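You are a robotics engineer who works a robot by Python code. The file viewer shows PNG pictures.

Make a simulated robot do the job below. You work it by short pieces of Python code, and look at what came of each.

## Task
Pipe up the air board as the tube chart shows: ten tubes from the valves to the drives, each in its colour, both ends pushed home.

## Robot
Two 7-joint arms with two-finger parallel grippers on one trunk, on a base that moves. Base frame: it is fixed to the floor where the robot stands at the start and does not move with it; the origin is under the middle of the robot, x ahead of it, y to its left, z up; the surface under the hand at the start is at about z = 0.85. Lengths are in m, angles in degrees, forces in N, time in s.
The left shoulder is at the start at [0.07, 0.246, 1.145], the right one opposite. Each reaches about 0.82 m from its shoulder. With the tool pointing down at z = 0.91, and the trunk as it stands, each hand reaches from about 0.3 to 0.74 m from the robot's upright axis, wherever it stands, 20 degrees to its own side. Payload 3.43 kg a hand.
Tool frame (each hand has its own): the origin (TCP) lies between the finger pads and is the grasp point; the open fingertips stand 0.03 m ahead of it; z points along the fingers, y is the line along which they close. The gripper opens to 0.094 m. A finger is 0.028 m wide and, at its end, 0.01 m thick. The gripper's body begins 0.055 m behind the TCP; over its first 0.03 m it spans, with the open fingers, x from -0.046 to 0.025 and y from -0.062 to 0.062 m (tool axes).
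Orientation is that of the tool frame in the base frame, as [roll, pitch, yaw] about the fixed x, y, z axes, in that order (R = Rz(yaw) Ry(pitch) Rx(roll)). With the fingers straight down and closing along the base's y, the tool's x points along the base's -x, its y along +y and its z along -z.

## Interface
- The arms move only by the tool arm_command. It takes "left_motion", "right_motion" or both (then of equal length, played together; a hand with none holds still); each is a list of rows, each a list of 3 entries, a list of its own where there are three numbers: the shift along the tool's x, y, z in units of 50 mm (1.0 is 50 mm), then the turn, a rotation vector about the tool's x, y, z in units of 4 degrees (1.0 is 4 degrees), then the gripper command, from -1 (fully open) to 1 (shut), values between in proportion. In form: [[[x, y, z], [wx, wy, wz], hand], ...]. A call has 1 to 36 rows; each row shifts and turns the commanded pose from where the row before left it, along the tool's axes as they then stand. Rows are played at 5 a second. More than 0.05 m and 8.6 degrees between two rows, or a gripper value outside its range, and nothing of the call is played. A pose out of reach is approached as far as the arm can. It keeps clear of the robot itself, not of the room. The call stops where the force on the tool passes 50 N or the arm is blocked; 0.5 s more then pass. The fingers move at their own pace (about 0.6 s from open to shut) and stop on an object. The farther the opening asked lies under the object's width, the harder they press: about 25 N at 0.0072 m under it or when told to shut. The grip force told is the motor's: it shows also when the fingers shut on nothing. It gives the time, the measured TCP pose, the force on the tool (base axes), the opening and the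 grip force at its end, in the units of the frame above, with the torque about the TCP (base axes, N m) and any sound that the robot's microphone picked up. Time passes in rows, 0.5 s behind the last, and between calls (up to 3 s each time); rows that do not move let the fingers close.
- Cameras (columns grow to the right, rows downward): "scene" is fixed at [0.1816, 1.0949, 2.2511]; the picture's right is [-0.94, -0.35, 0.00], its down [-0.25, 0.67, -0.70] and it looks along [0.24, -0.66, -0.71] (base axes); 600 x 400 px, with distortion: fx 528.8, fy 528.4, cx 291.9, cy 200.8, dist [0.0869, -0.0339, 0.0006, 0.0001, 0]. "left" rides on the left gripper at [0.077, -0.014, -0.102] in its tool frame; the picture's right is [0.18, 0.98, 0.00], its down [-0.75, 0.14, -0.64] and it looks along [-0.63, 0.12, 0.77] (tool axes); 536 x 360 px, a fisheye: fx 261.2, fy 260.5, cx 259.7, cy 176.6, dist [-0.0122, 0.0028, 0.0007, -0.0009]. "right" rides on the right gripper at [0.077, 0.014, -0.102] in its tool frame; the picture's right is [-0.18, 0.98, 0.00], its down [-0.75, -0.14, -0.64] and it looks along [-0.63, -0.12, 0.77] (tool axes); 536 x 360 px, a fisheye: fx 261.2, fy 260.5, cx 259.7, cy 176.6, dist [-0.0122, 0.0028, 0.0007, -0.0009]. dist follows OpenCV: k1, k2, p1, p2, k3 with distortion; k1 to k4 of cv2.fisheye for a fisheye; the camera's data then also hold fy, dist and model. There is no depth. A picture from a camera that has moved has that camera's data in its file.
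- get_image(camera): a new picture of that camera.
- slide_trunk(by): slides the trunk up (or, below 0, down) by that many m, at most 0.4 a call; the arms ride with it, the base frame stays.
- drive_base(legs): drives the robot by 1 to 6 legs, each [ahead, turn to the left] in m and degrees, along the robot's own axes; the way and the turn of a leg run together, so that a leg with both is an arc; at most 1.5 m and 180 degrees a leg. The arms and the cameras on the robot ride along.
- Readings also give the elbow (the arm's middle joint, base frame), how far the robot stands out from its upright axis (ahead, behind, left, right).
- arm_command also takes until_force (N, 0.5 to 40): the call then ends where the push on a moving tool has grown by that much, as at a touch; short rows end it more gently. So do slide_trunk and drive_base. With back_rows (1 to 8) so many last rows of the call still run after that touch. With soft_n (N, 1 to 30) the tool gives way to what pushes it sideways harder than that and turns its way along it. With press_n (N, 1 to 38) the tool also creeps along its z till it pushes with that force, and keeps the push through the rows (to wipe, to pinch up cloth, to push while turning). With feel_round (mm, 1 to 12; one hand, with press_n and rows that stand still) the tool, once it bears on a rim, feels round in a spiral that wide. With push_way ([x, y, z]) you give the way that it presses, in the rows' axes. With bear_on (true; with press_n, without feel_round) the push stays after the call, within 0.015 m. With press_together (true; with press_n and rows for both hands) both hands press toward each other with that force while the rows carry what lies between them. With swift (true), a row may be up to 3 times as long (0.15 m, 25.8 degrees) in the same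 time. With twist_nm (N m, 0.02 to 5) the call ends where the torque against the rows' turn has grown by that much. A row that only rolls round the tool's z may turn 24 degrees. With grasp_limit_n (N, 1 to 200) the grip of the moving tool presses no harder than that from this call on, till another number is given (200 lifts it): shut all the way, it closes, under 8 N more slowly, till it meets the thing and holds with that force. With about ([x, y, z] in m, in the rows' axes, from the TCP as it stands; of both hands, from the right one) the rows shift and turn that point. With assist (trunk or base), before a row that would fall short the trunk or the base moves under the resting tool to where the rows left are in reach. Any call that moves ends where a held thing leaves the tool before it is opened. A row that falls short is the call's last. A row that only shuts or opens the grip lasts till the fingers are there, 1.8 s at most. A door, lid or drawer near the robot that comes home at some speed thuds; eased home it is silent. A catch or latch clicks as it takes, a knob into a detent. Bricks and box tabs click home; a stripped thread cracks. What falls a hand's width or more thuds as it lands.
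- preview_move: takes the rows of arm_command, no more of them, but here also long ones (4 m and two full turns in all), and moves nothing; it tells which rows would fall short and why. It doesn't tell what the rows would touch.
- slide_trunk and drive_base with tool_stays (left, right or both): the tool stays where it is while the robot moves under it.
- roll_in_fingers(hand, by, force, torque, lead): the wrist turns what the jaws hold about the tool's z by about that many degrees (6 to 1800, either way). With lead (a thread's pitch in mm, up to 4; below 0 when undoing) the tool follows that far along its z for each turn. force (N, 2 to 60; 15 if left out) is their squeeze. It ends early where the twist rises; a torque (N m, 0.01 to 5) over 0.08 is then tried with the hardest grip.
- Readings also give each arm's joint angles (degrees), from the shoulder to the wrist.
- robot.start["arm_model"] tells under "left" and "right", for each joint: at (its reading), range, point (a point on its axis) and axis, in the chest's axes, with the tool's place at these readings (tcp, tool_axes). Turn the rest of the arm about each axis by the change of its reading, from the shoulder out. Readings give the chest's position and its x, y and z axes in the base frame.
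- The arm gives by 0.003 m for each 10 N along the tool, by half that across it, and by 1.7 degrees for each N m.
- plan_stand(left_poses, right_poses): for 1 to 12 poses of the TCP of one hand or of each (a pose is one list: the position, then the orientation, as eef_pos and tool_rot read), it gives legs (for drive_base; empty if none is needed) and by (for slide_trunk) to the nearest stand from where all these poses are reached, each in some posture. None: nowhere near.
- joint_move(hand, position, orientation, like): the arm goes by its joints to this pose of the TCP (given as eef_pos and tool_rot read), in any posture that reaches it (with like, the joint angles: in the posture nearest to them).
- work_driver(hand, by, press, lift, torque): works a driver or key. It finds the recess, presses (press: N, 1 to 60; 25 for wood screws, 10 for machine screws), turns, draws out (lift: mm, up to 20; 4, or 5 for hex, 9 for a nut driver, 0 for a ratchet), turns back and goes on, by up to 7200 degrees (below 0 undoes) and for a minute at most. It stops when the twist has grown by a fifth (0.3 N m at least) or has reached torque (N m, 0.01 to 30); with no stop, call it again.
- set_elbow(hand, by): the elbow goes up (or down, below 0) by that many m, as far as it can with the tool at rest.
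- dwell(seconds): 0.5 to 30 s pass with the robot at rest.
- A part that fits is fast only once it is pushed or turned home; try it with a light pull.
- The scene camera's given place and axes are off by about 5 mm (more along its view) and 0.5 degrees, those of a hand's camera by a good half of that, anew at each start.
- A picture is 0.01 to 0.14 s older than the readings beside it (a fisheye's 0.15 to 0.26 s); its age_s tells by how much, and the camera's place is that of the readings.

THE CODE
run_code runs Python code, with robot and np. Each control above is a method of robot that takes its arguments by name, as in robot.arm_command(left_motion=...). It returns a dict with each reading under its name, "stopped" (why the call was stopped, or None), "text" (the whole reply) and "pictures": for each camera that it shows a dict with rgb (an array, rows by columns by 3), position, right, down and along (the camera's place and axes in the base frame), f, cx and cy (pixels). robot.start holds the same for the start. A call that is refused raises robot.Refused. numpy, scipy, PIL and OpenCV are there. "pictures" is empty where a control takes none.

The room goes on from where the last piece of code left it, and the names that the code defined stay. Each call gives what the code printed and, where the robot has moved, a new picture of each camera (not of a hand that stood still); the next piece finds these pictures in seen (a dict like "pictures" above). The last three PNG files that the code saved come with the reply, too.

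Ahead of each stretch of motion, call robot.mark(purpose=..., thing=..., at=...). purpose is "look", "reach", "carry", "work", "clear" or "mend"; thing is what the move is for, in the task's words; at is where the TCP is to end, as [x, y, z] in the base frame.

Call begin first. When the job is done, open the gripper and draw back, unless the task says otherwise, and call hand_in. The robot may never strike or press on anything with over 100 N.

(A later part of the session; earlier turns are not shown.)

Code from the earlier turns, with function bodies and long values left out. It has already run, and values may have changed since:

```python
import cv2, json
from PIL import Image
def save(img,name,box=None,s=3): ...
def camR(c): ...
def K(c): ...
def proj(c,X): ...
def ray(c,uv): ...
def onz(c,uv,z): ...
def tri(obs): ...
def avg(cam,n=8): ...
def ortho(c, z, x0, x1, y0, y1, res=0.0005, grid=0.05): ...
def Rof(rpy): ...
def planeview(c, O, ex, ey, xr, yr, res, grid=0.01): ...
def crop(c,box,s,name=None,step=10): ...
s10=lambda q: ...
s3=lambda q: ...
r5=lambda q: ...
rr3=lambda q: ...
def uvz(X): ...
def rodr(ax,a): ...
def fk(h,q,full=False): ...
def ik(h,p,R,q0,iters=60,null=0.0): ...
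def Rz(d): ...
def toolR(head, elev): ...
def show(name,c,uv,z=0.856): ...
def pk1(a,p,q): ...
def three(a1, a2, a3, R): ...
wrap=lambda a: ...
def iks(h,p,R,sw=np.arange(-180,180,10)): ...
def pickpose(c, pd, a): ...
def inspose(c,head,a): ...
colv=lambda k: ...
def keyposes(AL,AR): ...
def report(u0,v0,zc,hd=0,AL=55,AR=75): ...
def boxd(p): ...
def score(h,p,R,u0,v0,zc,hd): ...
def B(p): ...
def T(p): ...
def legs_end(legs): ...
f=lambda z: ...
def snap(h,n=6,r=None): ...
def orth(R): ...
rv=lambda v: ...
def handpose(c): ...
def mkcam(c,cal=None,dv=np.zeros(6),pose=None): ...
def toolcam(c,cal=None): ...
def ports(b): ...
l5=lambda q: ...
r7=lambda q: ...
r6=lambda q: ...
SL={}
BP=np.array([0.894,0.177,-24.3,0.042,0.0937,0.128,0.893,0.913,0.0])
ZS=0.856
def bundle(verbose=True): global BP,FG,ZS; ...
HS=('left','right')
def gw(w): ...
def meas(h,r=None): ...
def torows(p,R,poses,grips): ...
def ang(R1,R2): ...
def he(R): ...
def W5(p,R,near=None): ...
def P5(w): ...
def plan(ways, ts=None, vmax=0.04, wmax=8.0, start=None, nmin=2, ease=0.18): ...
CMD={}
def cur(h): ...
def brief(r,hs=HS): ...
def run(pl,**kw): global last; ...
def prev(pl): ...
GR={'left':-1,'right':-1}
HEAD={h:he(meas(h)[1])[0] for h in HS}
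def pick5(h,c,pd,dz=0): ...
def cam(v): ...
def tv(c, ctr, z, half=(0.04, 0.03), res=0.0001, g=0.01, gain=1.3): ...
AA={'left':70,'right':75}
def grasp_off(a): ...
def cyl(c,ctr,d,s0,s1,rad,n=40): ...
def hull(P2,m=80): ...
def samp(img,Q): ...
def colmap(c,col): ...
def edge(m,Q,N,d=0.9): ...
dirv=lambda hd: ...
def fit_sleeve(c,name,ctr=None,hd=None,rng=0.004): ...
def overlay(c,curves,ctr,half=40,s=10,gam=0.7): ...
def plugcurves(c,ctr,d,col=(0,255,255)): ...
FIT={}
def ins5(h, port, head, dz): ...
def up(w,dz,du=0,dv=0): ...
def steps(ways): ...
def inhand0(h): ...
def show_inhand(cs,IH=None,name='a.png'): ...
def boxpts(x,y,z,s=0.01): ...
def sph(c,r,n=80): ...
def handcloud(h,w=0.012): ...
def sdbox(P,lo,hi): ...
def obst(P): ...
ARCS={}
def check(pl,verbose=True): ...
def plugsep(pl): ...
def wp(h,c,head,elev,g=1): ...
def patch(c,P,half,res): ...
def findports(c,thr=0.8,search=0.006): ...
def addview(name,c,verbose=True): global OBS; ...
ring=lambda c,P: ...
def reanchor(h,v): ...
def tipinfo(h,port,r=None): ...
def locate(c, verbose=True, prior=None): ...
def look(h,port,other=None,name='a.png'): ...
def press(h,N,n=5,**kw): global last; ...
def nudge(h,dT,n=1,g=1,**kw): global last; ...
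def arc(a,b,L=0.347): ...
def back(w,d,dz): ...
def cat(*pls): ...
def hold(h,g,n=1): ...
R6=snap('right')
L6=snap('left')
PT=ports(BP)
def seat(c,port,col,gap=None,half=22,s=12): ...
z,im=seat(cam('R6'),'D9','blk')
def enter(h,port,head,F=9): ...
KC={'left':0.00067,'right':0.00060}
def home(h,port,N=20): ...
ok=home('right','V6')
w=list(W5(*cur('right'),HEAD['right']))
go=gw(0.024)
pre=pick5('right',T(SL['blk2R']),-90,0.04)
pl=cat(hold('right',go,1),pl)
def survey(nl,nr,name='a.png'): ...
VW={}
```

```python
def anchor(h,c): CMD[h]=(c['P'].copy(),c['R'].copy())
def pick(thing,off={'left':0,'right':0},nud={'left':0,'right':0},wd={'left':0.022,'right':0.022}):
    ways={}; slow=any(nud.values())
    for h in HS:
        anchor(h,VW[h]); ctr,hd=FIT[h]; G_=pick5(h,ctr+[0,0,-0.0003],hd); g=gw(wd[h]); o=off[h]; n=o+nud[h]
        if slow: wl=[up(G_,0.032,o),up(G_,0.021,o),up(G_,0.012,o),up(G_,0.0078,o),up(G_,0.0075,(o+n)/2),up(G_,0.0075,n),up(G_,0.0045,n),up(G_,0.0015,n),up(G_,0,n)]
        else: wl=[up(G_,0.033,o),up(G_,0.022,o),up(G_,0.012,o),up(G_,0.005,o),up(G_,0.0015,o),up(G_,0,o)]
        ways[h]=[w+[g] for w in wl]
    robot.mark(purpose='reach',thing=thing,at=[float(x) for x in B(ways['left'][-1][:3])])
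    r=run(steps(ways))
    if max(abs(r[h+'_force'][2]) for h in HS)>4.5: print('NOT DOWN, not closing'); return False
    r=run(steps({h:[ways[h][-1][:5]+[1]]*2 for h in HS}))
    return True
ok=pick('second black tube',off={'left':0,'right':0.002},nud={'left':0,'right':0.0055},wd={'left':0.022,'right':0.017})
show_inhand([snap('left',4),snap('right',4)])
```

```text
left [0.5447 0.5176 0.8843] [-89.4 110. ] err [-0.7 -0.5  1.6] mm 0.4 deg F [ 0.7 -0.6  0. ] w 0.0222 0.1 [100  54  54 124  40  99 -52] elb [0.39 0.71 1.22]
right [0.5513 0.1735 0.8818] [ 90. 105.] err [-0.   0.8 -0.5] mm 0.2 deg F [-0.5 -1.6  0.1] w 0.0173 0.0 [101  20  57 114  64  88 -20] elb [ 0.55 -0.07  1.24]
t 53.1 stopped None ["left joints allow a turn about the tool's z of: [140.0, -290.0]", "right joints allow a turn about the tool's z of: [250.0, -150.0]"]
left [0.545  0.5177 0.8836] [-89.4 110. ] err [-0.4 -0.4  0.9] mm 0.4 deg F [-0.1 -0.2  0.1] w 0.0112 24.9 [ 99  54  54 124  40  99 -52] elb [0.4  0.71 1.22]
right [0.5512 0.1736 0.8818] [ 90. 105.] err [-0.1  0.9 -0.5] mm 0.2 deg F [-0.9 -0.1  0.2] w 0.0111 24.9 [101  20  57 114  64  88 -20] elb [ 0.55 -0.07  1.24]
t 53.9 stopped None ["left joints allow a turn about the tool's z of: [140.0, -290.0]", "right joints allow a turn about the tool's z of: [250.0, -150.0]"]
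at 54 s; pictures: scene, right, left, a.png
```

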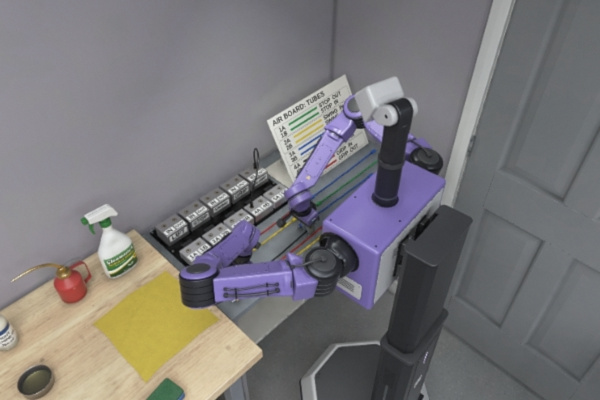

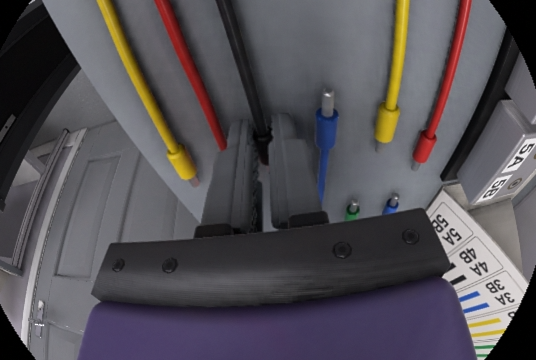

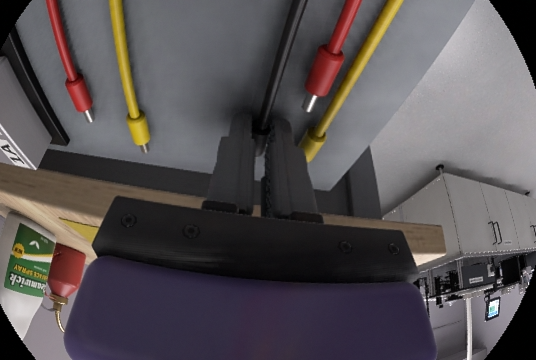

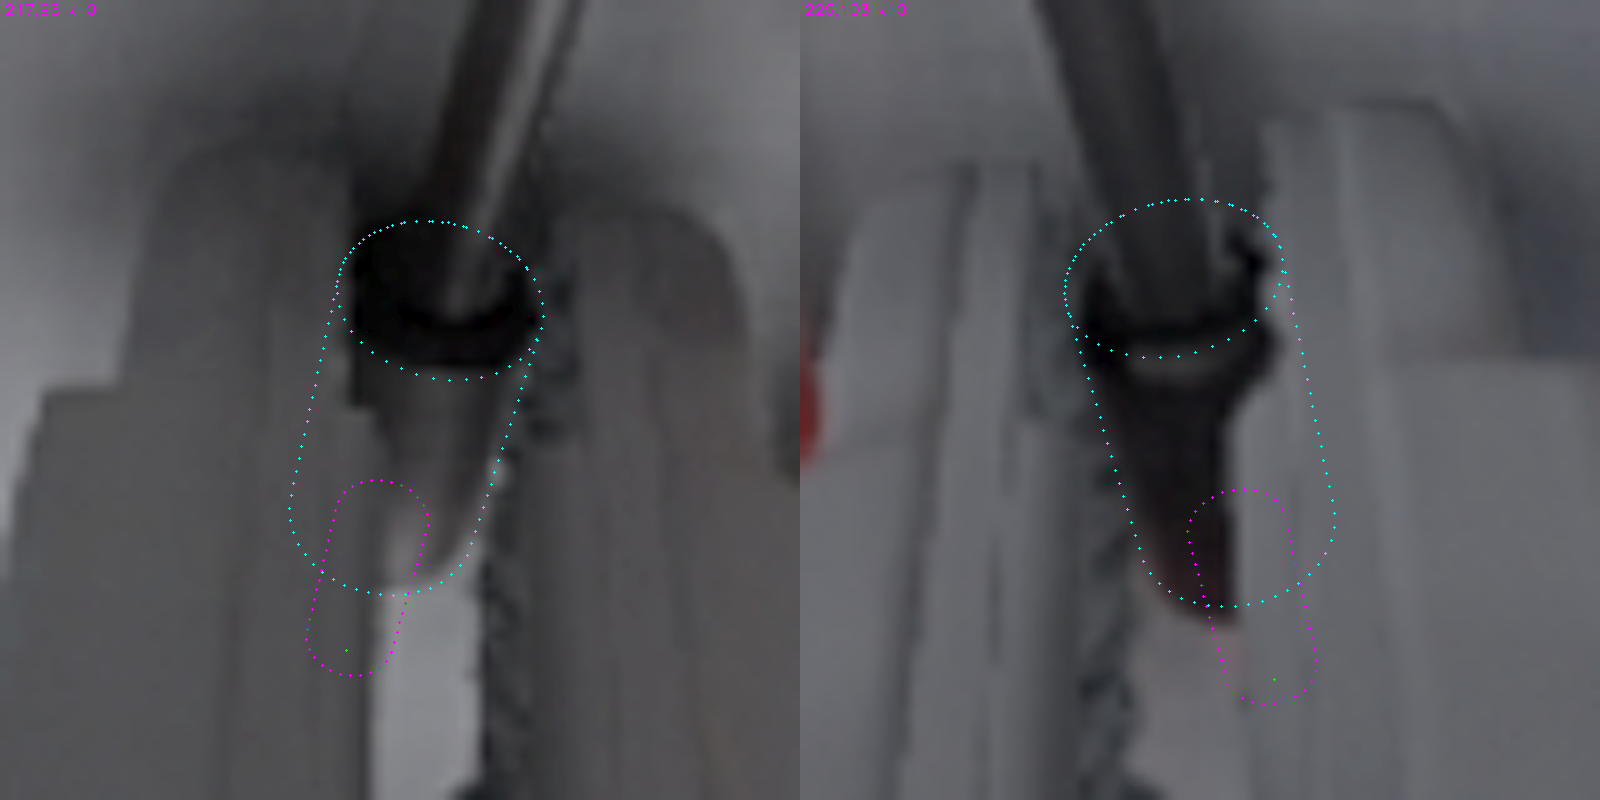

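```python
def carry(port,head,midL,midR,ts=(0,0.14,0.46,0.80,1),dz=0.012,go=False,thing='',vmax=0.035):
    cl=cur('left'); cr=cur('right')
    l0=T(cl[0]+cl[1]@inhand0('left')[0]); r0=T(cr[0]+cr[1]@inhand0('right')[0])
    hov=ins5('left',port,head,dz)
    wl_=[wp('left',l0+[0.008,-0.004,0.05],-90,100)]+[wp('left',*m) for m in midL]+[hov+[1]]
    wr_=[wp('right',r0+[0.008,0.005,0.046],90,95)]+[wp('right',*m) for m in midR]
    pl=plan({'left':wl_,'right':wr_},ts=list(ts),vmax=vmax,wmax=7.5); o=check(pl); plugsep(pl); prev(pl)
    if go:
        robot.mark(purpose='carry',thing=thing,at=[float(x) for x in B(hov[:3])]); run(pl)
    return pl,o
mL=[((0.67,0.46,0.98),-76,55),((0.85,0.29,1.0),-63,22)]; mR=[((0.63,0.185,0.965),72,50),((0.68,0.17,0.975),25,17),((0.685,0.16,0.96),10,15)]
pl,o=carry('D8',-60,mL,mR)
```

```text
23 rows {'l-body-drives': (0.029, 23), 'l-fing-table': (0.013, 1), 'l-fing-drives': (0.029, 23), 'l-arc-4A': (-0.001, 23), 'r-fing-table': (0.012, 1), 'hands': (0.083, 1)}
sep [0.347, 0.343, 0.336, 0.326, 0.315, 0.304, 0.293, 0.282, 0.271, 0.26, 0.25, 0.241, 0.233, 0.227, 0.221, 0.217, 0.213, 0.207, 0.202, 0.198, 0.196, 0.196, 0.197]
23 every row is in reach
at 54 s; pictures: scene
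```

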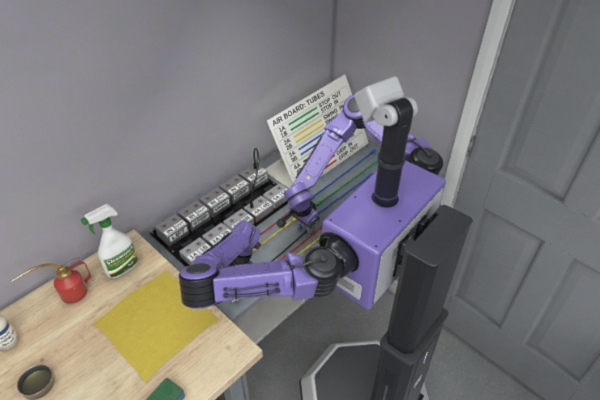

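```python
TILT={'left':1.3,'right':0.3}
def ins5(h,port,head,dz):
    el=90-AA[h]+TILT[h]; ctr,d=inhand0(h); p=T(PT[port])+[0,0,dz]-toolR(head,el)@(ctr+0.027*d); return [p[0],p[1],p[2],head,el]
mL=[((0.68,0.46,0.98),-76,55),((0.86,0.29,1.0),-66,23)]
pl,o=carry('D8',-63,mL,mR,go=True,thing='second black tube')
c=look('left','D8','right'); crop(snap('scene'),(180,110,360,260),6,'c.png');
```

```text
23 rows {'l-fing-table': (0.013, 1), 'l-fing-drives': (0.029, 23), 'l-far': (0.022, 23), 'l-arc-4A': (0.0, 23), 'r-fing-table': (0.012, 1), 'hands': (0.083, 1)}
sep [0.347, 0.343, 0.336, 0.326, 0.316, 0.305, 0.294, 0.283, 0.273, 0.263, 0.254, 0.246, 0.239, 0.234, 0.23, 0.226, 0.222, 0.215, 0.207, 0.201, 0.198, 0.197, 0.197]
23 every row is in reach
left [0.8679 0.1837 0.9614] [-63.3  21.3] err [-1.6 -0.7 -0.5] mm 0.3 deg F [ 0.3 -0.5 -0.7] w 0.0112 24.7 [ 69   6  99  44 127  36 -83] elb [0.5 0.5 1.1]
right [0.659  0.1561 0.9702] [ 9.8 14.9] err [ 0.6  0.8 -0.8] mm 0.2 deg F [ 0.1  1.  -0.6] w 0.0111 25.4 [ 48  50  92 133 -53  93  63] elb [ 0.44 -0.21  1.06]
t 59.1 stopped None ["left joints allow a turn about the tool's z of: [90.0, -270.0]", "right joints allow a turn about the tool's z of: [140.0, -320.0]"]
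left ports [] shift [0. 0. 0.] res None
tip-port [-2.  -0.6 11.6] axis [-0.012  0.02  -1.   ]
right ports ['V1', 'V2', 'V3', 'D3', 'V4', 'D4', 'V5', 'D6', 'D8', 'V9'] shift [-1.  -0.2  0.5] res 0.14
at 60 s; pictures: scene, right, left, a.png, c.png
```

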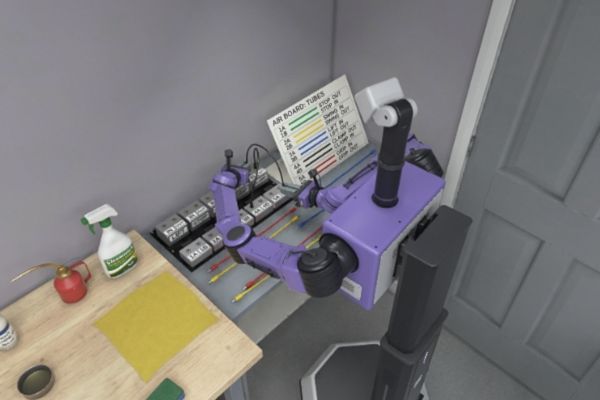

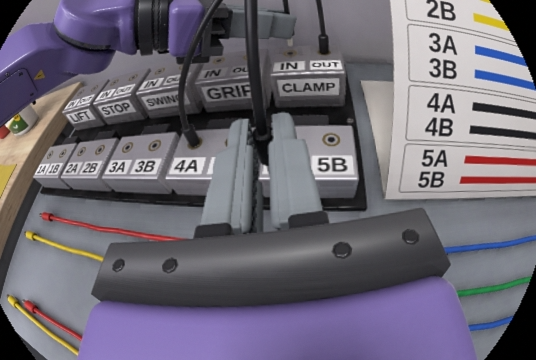

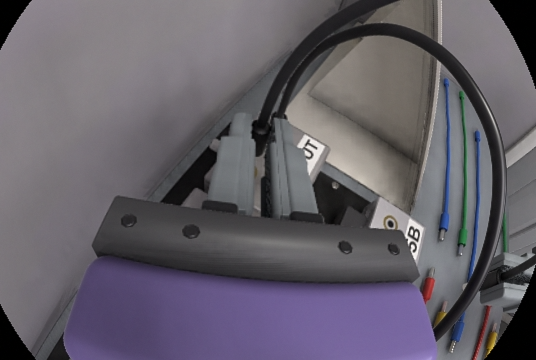

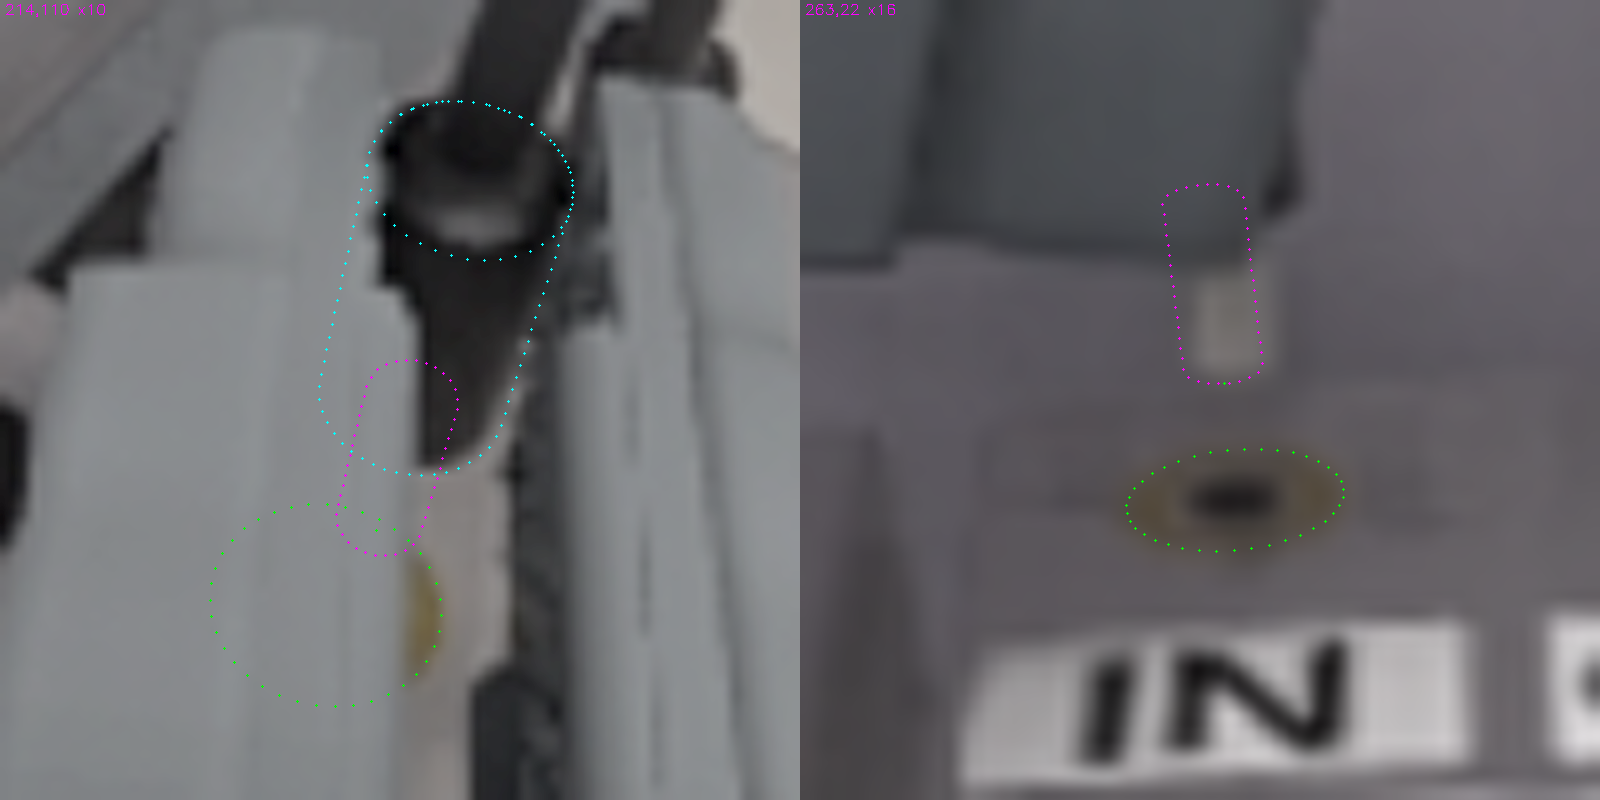

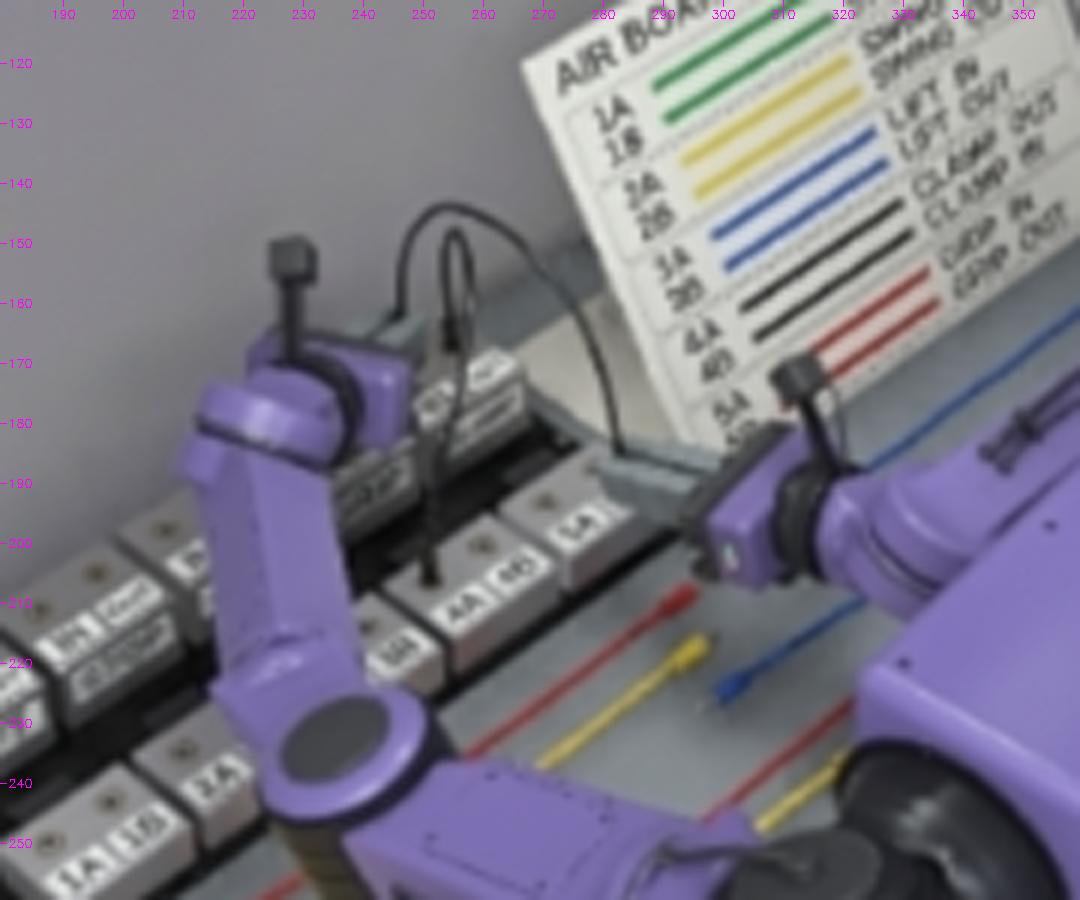

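```python
def plug(h,port,c,dT=(0,0),thing='',N=20):
    head=HEAD0[h]; CMD[h]=(c['P']+B((dT[0],dT[1],0))*1e-3,c['R'].copy())
    robot.mark(purpose='work',thing=thing,at=[float(x) for x in B(ins5(h,port,head,-0.015)[:3])])
    r=enter(h,port,head); k=locate(snap(h,2),False); ctr,d=inhand0(h); e=T(k['P']+k['R']@(ctr+0.027*d)-PT[port]); print('entered',(e*1000).round(1))
    if r['stopped'] or e[2]>-0.0035: print('NOT IN'); return False
    return home(h,port,N)
HEAD0=HEAD
ok=plug('left','D8',c,(0.3,-0.6),'black tube into CLAMP IN'); print(ok)
c=look('left','D8','right')
```

```text
left [0.8701 0.1836 0.9452] [-62.9  21.2] err [ 0.7 -0.8  4.3] mm 0.3 deg F [-1.3 -0.4  4.6] w 0.0112 24.8 [ 67   4 101  40 128  37 -87] elb [0.5  0.49 1.09]
t 62.2 stopped None ["left joints allow a turn about the tool's z of: [90.0, -270.0]"]
entered [ 0.1  0.  -5.7]
left [0.8692 0.1844 0.9336] [-62.8  20.8]  F [ 0.7  1.  11.1] w 0.0112 25.0 [ 66   2 102  38 128  37 -91] elb [0.49 0.48 1.09]
t 63.9 stopped None ["left joints allow a turn about the tool's z of: [80.0, -270.0]", 'heard: snap']
snap True depth -15.9
left [0.8698 0.1841 0.934 ] [-63.1  21.4]  F [-3.4  0.5 -5.2] w 0.0112 24.8 [ 66   3 101  38 127  38 -89] elb [0.49 0.48 1.09]
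t 65.3 stopped None ["left joints allow a turn about the tool's z of: [80.0, -270.0]"]
pull -5.2 depth -15.5 compliance 0.0006
True
left ports ['V9'] shift [-0.2  0.3 -0.2] res 0.04
tip-port [  0.    0.  -15.4] axis [-0.011  0.023 -1.   ]
right ports ['V1', 'V2', 'V3', 'V4', 'V5', 'V9'] shift [-0.5 -0.8 -0. ] res 0.09
at 66 s; pictures: scene, left, a.png
```

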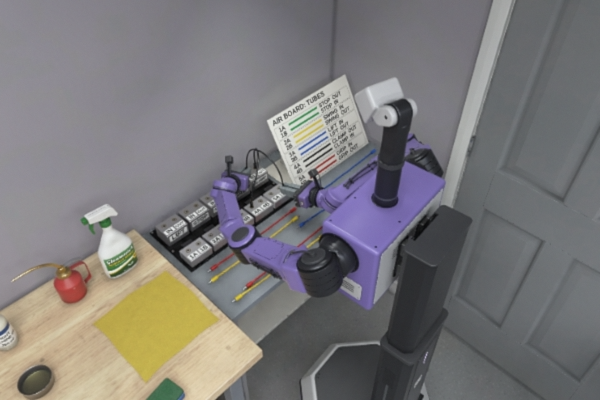

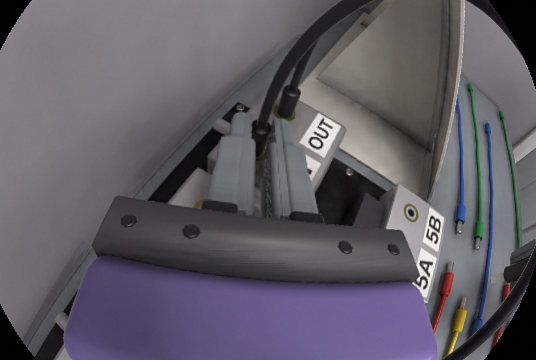

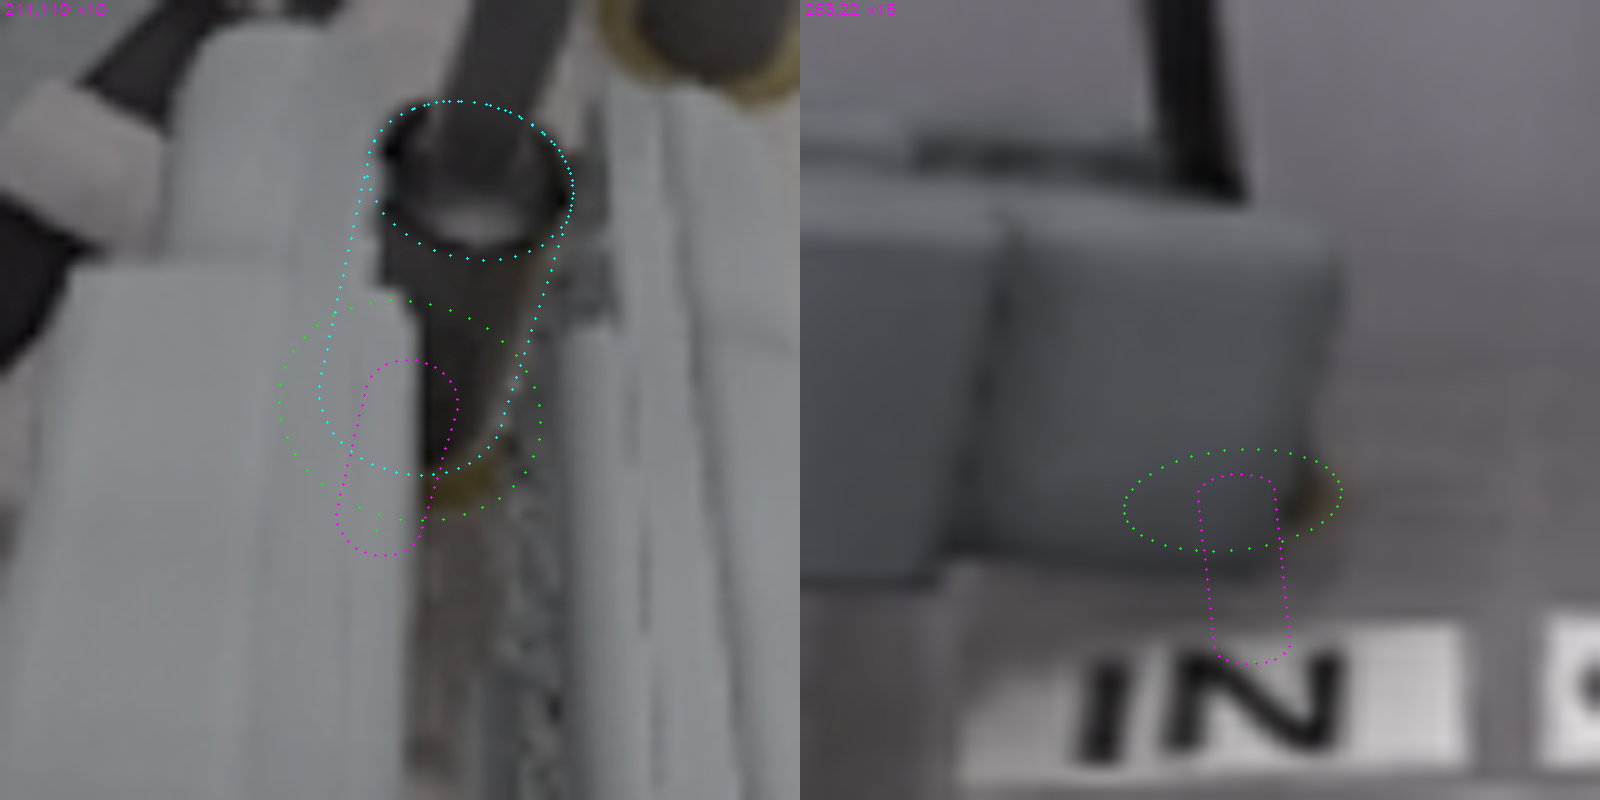

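```python
def leaveL(lmids,lend,port,head,rmid=None,tsl=None,tsr=(0,0.30,0.68,1),go=False,thing='',wd=0.022,dz=0.012):
    w=list(W5(*cur('left'),HEAD['left'])); g=gw(0.024); g0=GR['left']; GR['left']=g
    hovR=ins5('right',port,head,dz); w0=list(W5(*cur('right'),HEAD['right']))+[1]
    rm=[wp('right',*m) for m in rmid] if rmid else [list(np.array(w0)*0.35+0.65*np.array(hovR+[1])+[0,0,0.010,0,0,0])]
    lw=[back(w,0.04,0.012)+[g]]+[list(m)+[g] for m in lmids]+[list(lend)+[gw(wd)]]
    pl=plan({'left':lw,'right':[w0]+rm+[hovR+[1]]},ts={'left':tsl or [0,0.12,0.42,0.85,1],'right':list(tsr)},vmax=0.04,wmax=8)
    pl=cat(hold('left',g,1),pl); GR['left']=g0; o=check(pl); prev(pl)
    if go and o['hands'][0]>0.03:
        robot.mark(purpose='carry',thing=thing,at=[float(x) for x in B(hovR[:3])]); run(pl)
    return pl,o
pre=pick5('left',T(SL['red1L']),90,0.04)
pl,o=leaveL([[0.79,0.34,1.01,-70,40],[0.675,0.475,0.97,-87,96]],pre,'V7',5,go=True,thing='black tube to 4B')
c=look('right','V7'); z,im=seat(c,'D8','blk'); z2,im2=seat(c,'V6','blk'); Image.fromarray(np.hstack([im,im2])).save('c.png')
```

```text
17 rows {'l-body-drives': (0.007, 1), 'l-fing-valves': (0.026, 17), 'l-fing-drives': (0.004, 1), 'l-far': (0.017, 1), 'l-arc-4A': (0.002, 2), 'r-fing-valves': (0.029, 17), 'r-arc-4A': (0.02, 17), 'hands': (0.09, 17)}
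17 every row is in reach
left [0.6571 0.4937 0.9241] [-89.8 110.1] err [-1.5 -1.3  1.1] mm 0.2 deg F [0.2 0.7 0. ] w 0.0223 0.0 [114  31  44 101  70  85 -58] elb [0.46 0.63 1.29]
right [0.7244 0.2119 0.9406] [ 4.9 15. ] err [-0.   1.3  1.1] mm 0.3 deg F [ 0.4 -0.1  0.3] w 0.0111 25.5 [ 51  33  93 112 -51  94  64] elb [ 0.49 -0.13  1.04]
t 74.2 stopped None ["left joints allow a turn about the tool's z of: [110.0, -300.0]", "right joints allow a turn about the tool's z of: [140.0, -310.0]"]
right ports ['V0', 'V1', 'D1', 'V2', 'D2', 'V3', 'D3', 'V4', 'D4', 'V5', 'D5', 'V8', 'V9'] shift [-1.   0.7 -1.1] res 0.1
tip-port [-1.1  1.5 12.3] axis [ 0.001 -0.002 -1.   ]
at 74 s; pictures: scene, right, left, a.png, c.png
```

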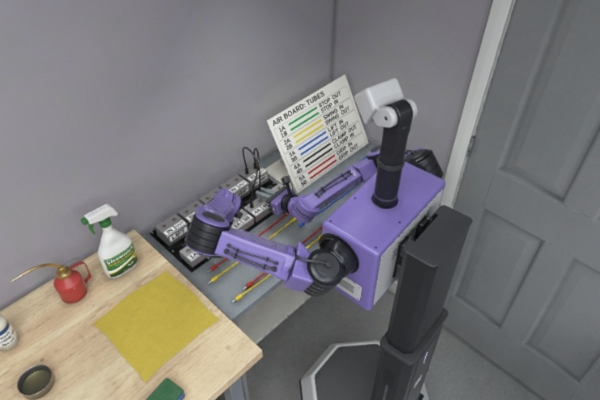

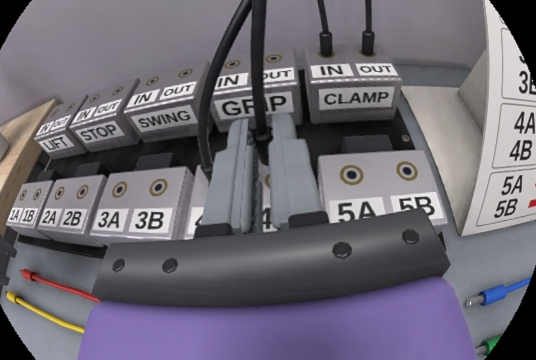

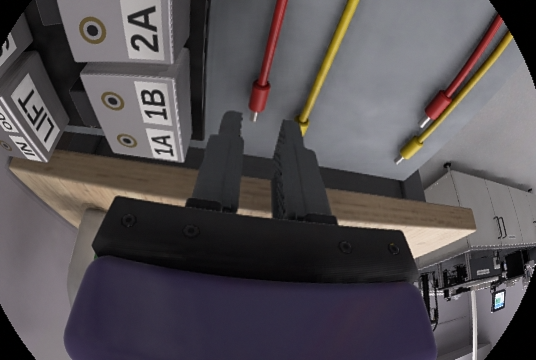

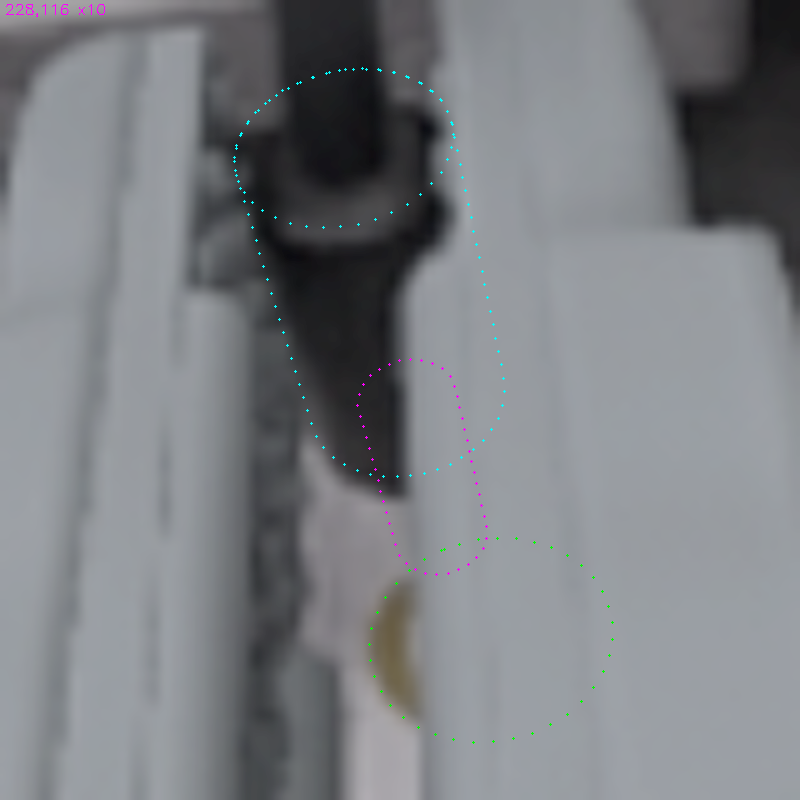

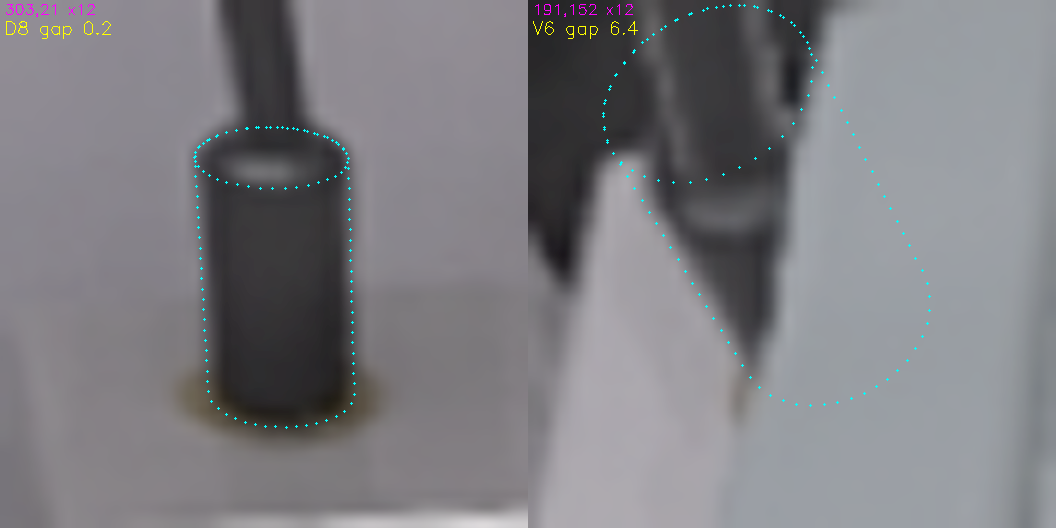

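```python
KC['left']=0.00060
ok=plug('right','V7',c,(-0.5,0),'black tube into 4B'); print(ok)
```

```text
right [0.7258 0.2115 0.9217] [ 4.9 15.4] err [1.4 1.  3.2] mm 0.2 deg F [ 0.2 -0.   3.1] w 0.0111 25.4 [ 49  32  93 109 -52  91  66] elb [ 0.48 -0.13  1.03]
t 76.2 stopped None ["right joints allow a turn about the tool's z of: [130.0, -310.0]"]
entered [ 0.8  0.1 -5.5]
right [0.7263 0.2112 0.9128] [ 4.8 14.6]  F [ 0.8 -1.3 11.4] w 0.0111 25.0 [ 48  32  93 107 -53  91  68] elb [ 0.48 -0.13  1.03]
t 77.5 stopped None ["right joints allow a turn about the tool's z of: [130.0, -310.0]", 'heard: snap']
snap True depth -14.0
right [0.7265 0.2109 0.913 ] [ 5.4 15.2]  F [1.2 1.1 1.4] w 0.0111 25.1 [ 49  33  92 108 -52  90  68] elb [ 0.48 -0.13  1.03]
t 78.6 stopped None ["right joints allow a turn about the tool's z of: [130.0, -310.0]"]
pull 1.4 depth -14.5 compliance 0.00072
True
at 79 s; pictures: scene, right
```

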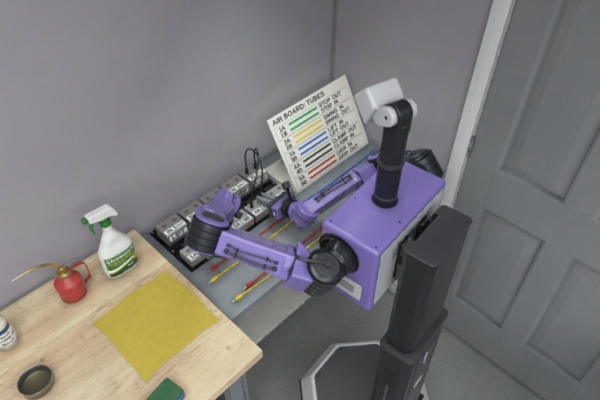

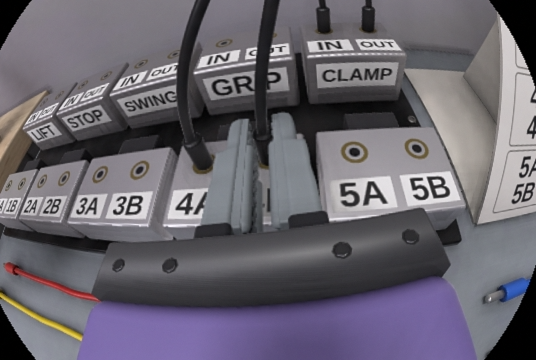

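```python
KC['right']=0.00062
ARCS['4B']=arc('D8','V7')
r=nudge('right',(0,0,0.004),2); f2=r['right_force'][2]
def leaveR(mids,end,thing,ts=None,wd=0.022,left=None,tsl=None,go=True):
    w=list(W5(*cur('right'),HEAD['right'])); g=gw(0.024); g0=GR['right']; GR['right']=g
    ways={'right':[back(w,0.04,0.012)+[g]]+[list(m)+[g] for m in mids]+[list(end)+[gw(wd)]]}; T_={'right':ts or [0,0.14,0.5,0.86,1]}
    if left: ways['left']=left; T_['left']=tsl
    pl=plan(ways,ts=T_,vmax=0.04,wmax=8); pl=cat(hold('right',g,1),pl); GR['right']=g0; o=check(pl); prev(pl)
    if go and o['hands'][0]>0.03:
        robot.mark(purpose='reach',thing=thing,at=[float(x) for x in B(end[:3])]); run(pl)
    return pl,o
if f2<-2:
    CMD['right']=P5(ins5('right','V7',5,-0.0143-f2*0.0006))
    pre=pick5('right',T(SL['red1R']),-90,0.04)
    pl,o=leaveR([[0.655,0.18,0.955,50,45],[0.655,0.155,0.945,84,94]],pre,'red tube')
    survey('red1L','red1R')
```

```text
right [0.7272 0.2101 0.9144] [ 5.2 16. ] err [ 2.8 -0.5  2.5] mm 0.7 deg F [ 1.7  1.5 -8.4] w 0.0111 25.0 [ 49  33  93 109 -51  91  67] elb [ 0.48 -0.13  1.03]
t 79.5 stopped None ["right joints allow a turn about the tool's z of: [130.0, -310.0]"]
20 rows {'r-fing-valves': (0.007, 1), 'r-arc-4A': (0.016, 1), 'r-arc-4B': (0.009, 1), 'hands': (0.077, 20)}
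20 every row is in reach
right [0.6599 0.1496 0.9233] [ 90.1 105. ] err [ 2.3 -1.3  0.7] mm 0.3 deg F [ 0.8  0.5 -0.2] w 0.0225 0.1 [100  25  64  98  62  99 -45] elb [ 0.55 -0.09  1.23]
t 85.6 stopped None ["right joints allow a turn about the tool's z of: [270.0, -130.0]"]
red1L [0.6584 0.5084 0.8556] 90.4 score 5.8 moved [-0.3  0.3  0. ] pose-cmd [-1.8 -0.9  0.1]
red1R [0.6585 0.1389 0.8556] -90.4 score 5.7 moved [ 0.9 -1.   0. ] pose-cmd [2.  0.  0.7]
at 86 s; pictures: scene, right, a.png
```

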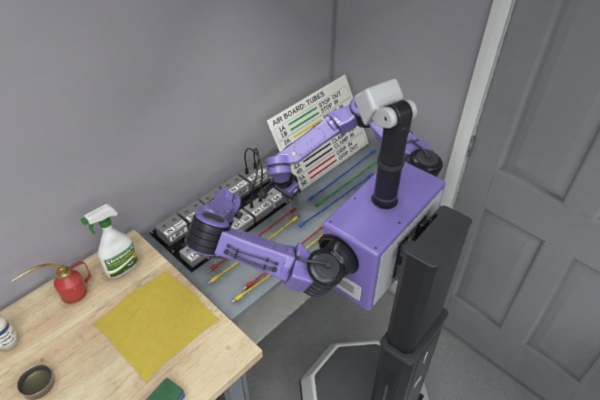

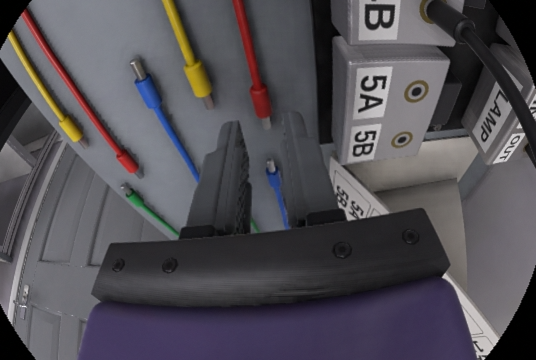

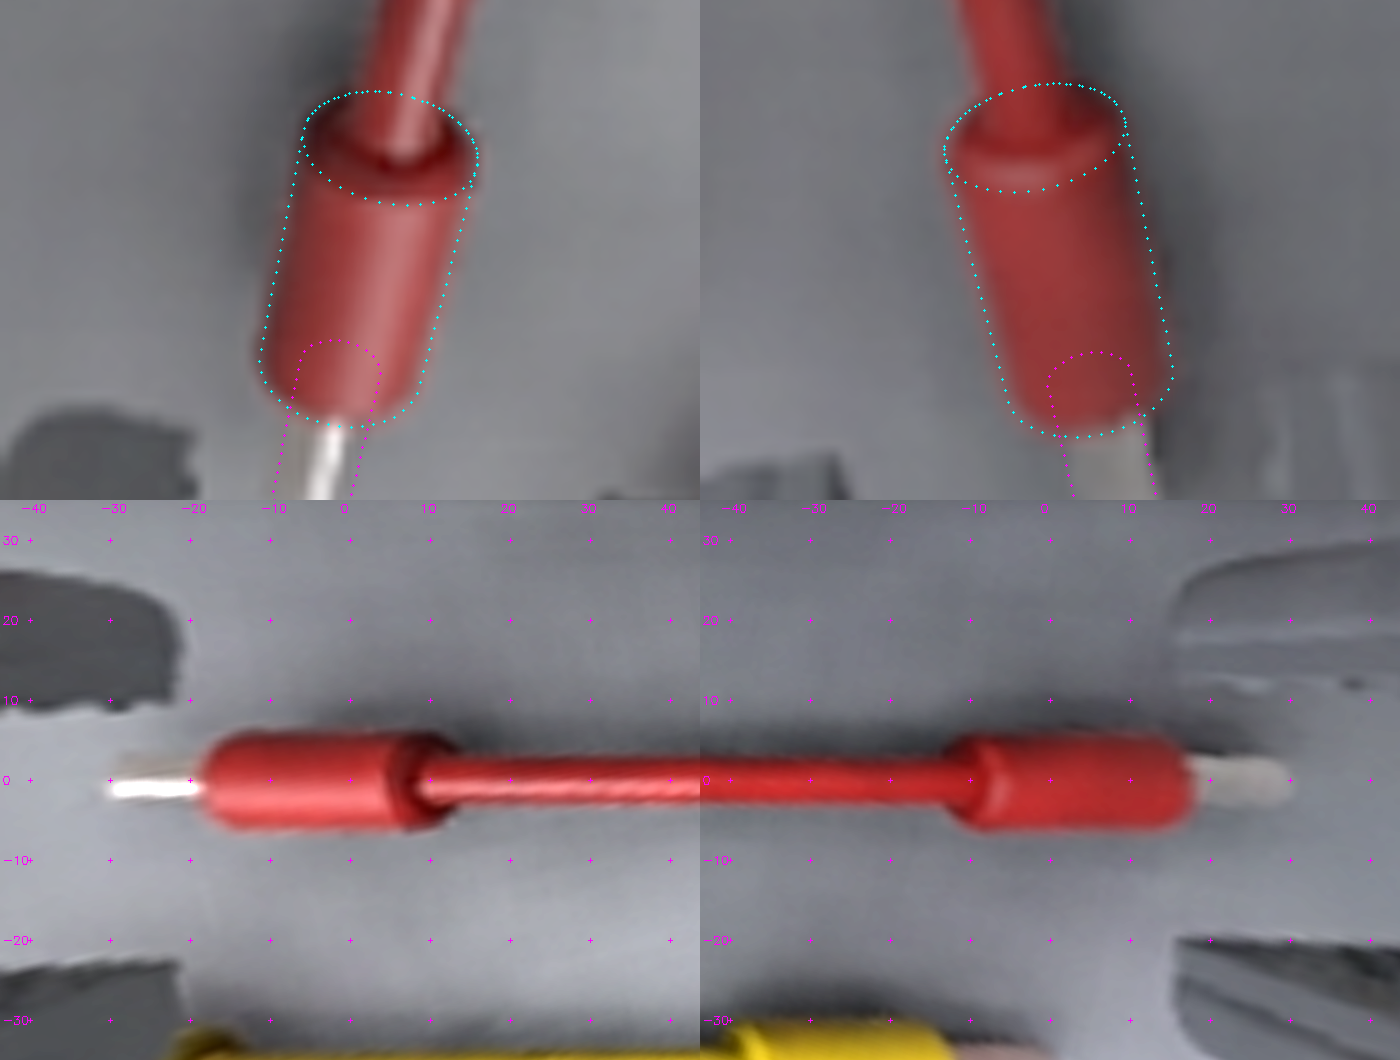

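```python
ADJ={'left':np.array([0,-0.0006,-0.0007]),'right':np.array([0,0,-0.0002])}
def pick(thing,off={'left':0,'right':0},nud={'left':0,'right':0},wd={'left':0.022,'right':0.022}):
    ways={}; slow=any(nud.values())
    for h in HS:
        anchor(h,VW[h]); ctr,hd=FIT[h]; G_=pick5(h,ctr+ADJ[h],hd); g=gw(wd[h]); o=off[h]; n=o+nud[h]
        if slow: wl=[up(G_,0.032,o),up(G_,0.021,o),up(G_,0.012,o),up(G_,0.008,o),up(G_,0.0077,(o+n)/2),up(G_,0.0077,n),up(G_,0.0045,n),up(G_,0.0015,n),up(G_,0,n)]
        else: wl=[up(G_,0.033,o),up(G_,0.022,o),up(G_,0.012,o),up(G_,0.005,o),up(G_,0.0015,o),up(G_,0,o)]
        ways[h]=[w+[g] for w in wl]
    robot.mark(purpose='reach',thing=thing,at=[float(x) for x in B(ways['left'][-1][:3])])
    r=run(steps(ways))
    if max(abs(r[h+'_force'][2]) for h in HS)>5: print('NOT DOWN, not closing'); return False
    r=run(steps({h:[ways[h][-1][:5]+[1]]*2 for h in HS}))
    return all(0.0095<r[h+'_gripper_width']<0.0125 for h in HS)
ok=pick('red tube'); print(ok)
show_inhand([snap('left',4),snap('right',4)])
mL=[((0.73,0.46,0.985),-76,55),((0.86,0.31,1.005),-57,23)]; mR=[((0.665,0.165,0.975),70,50),((0.685,0.15,0.985),22,17),((0.692,0.135,0.97),5,15)]
pl,o=carry('D7',-52,mL,mR)
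```

```text
left [0.6583 0.4942 0.8833] [-89.8 110.1] err [-0.1 -0.4  1. ] mm 0.3 deg F [-0.2  0.1 -0.2] w 0.0223 0.1 [109  30  43  98  68  82 -55] elb [0.47 0.62 1.26]
right [0.6574 0.1495 0.8838] [ 89.4 105.1] err [-1.2 -0.3  1.4] mm 0.3 deg F [ 0. -1.  2.] w 0.0221 0.7 [ 95  24  63  96  60  95 -42] elb [ 0.55 -0.09  1.21]
t 87.2 stopped None ["left joints allow a turn about the tool's z of: [120.0, -310.0]", "right joints allow a turn about the tool's z of: [280.0, -130.0]"]
left [0.6583 0.4945 0.8829] [-89.8 110.1] err [-0.2 -0.1  0.6] mm 0.3 deg F [-0.2 -0.2  0.7] w 0.0113 24.9 [109  30  43  98  68  82 -55] elb [0.47 0.62 1.26]
right [0.6579 0.1497 0.8839] [ 89.5 105.1] err [-0.7 -0.1  1.5] mm 0.2 deg F [ 1.  -1.1  3.1] w 0.0109 24.9 [ 95  24  63  96  60  95 -42] elb [ 0.55 -0.09  1.21]
t 87.9 stopped None ["left joints allow a turn about the tool's z of: [120.0, -310.0]", "right joints allow a turn about the tool's z of: [280.0, -130.0]"]
True
22 rows {'l-fing-table': (0.013, 1), 'l-fing-valves': (0.022, 1), 'l-fing-drives': (0.029, 22), 'l-arc-4A': (0.009, 22), 'r-fing-table': (0.012, 1), 'r-fing-valves': (0.02, 1), 'hands': (0.083, 1)}
sep [0.346, 0.342, 0.335, 0.327, 0.319, 0.312, 0.305, 0.298, 0.293, 0.287, 0.28, 0.272, 0.265, 0.259, 0.253, 0.248, 0.242, 0.233, 0.223, 0.215, 0.209, 0.206]
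22 every row is in reach
at 88 s; pictures: scene, right, left, a.png
```

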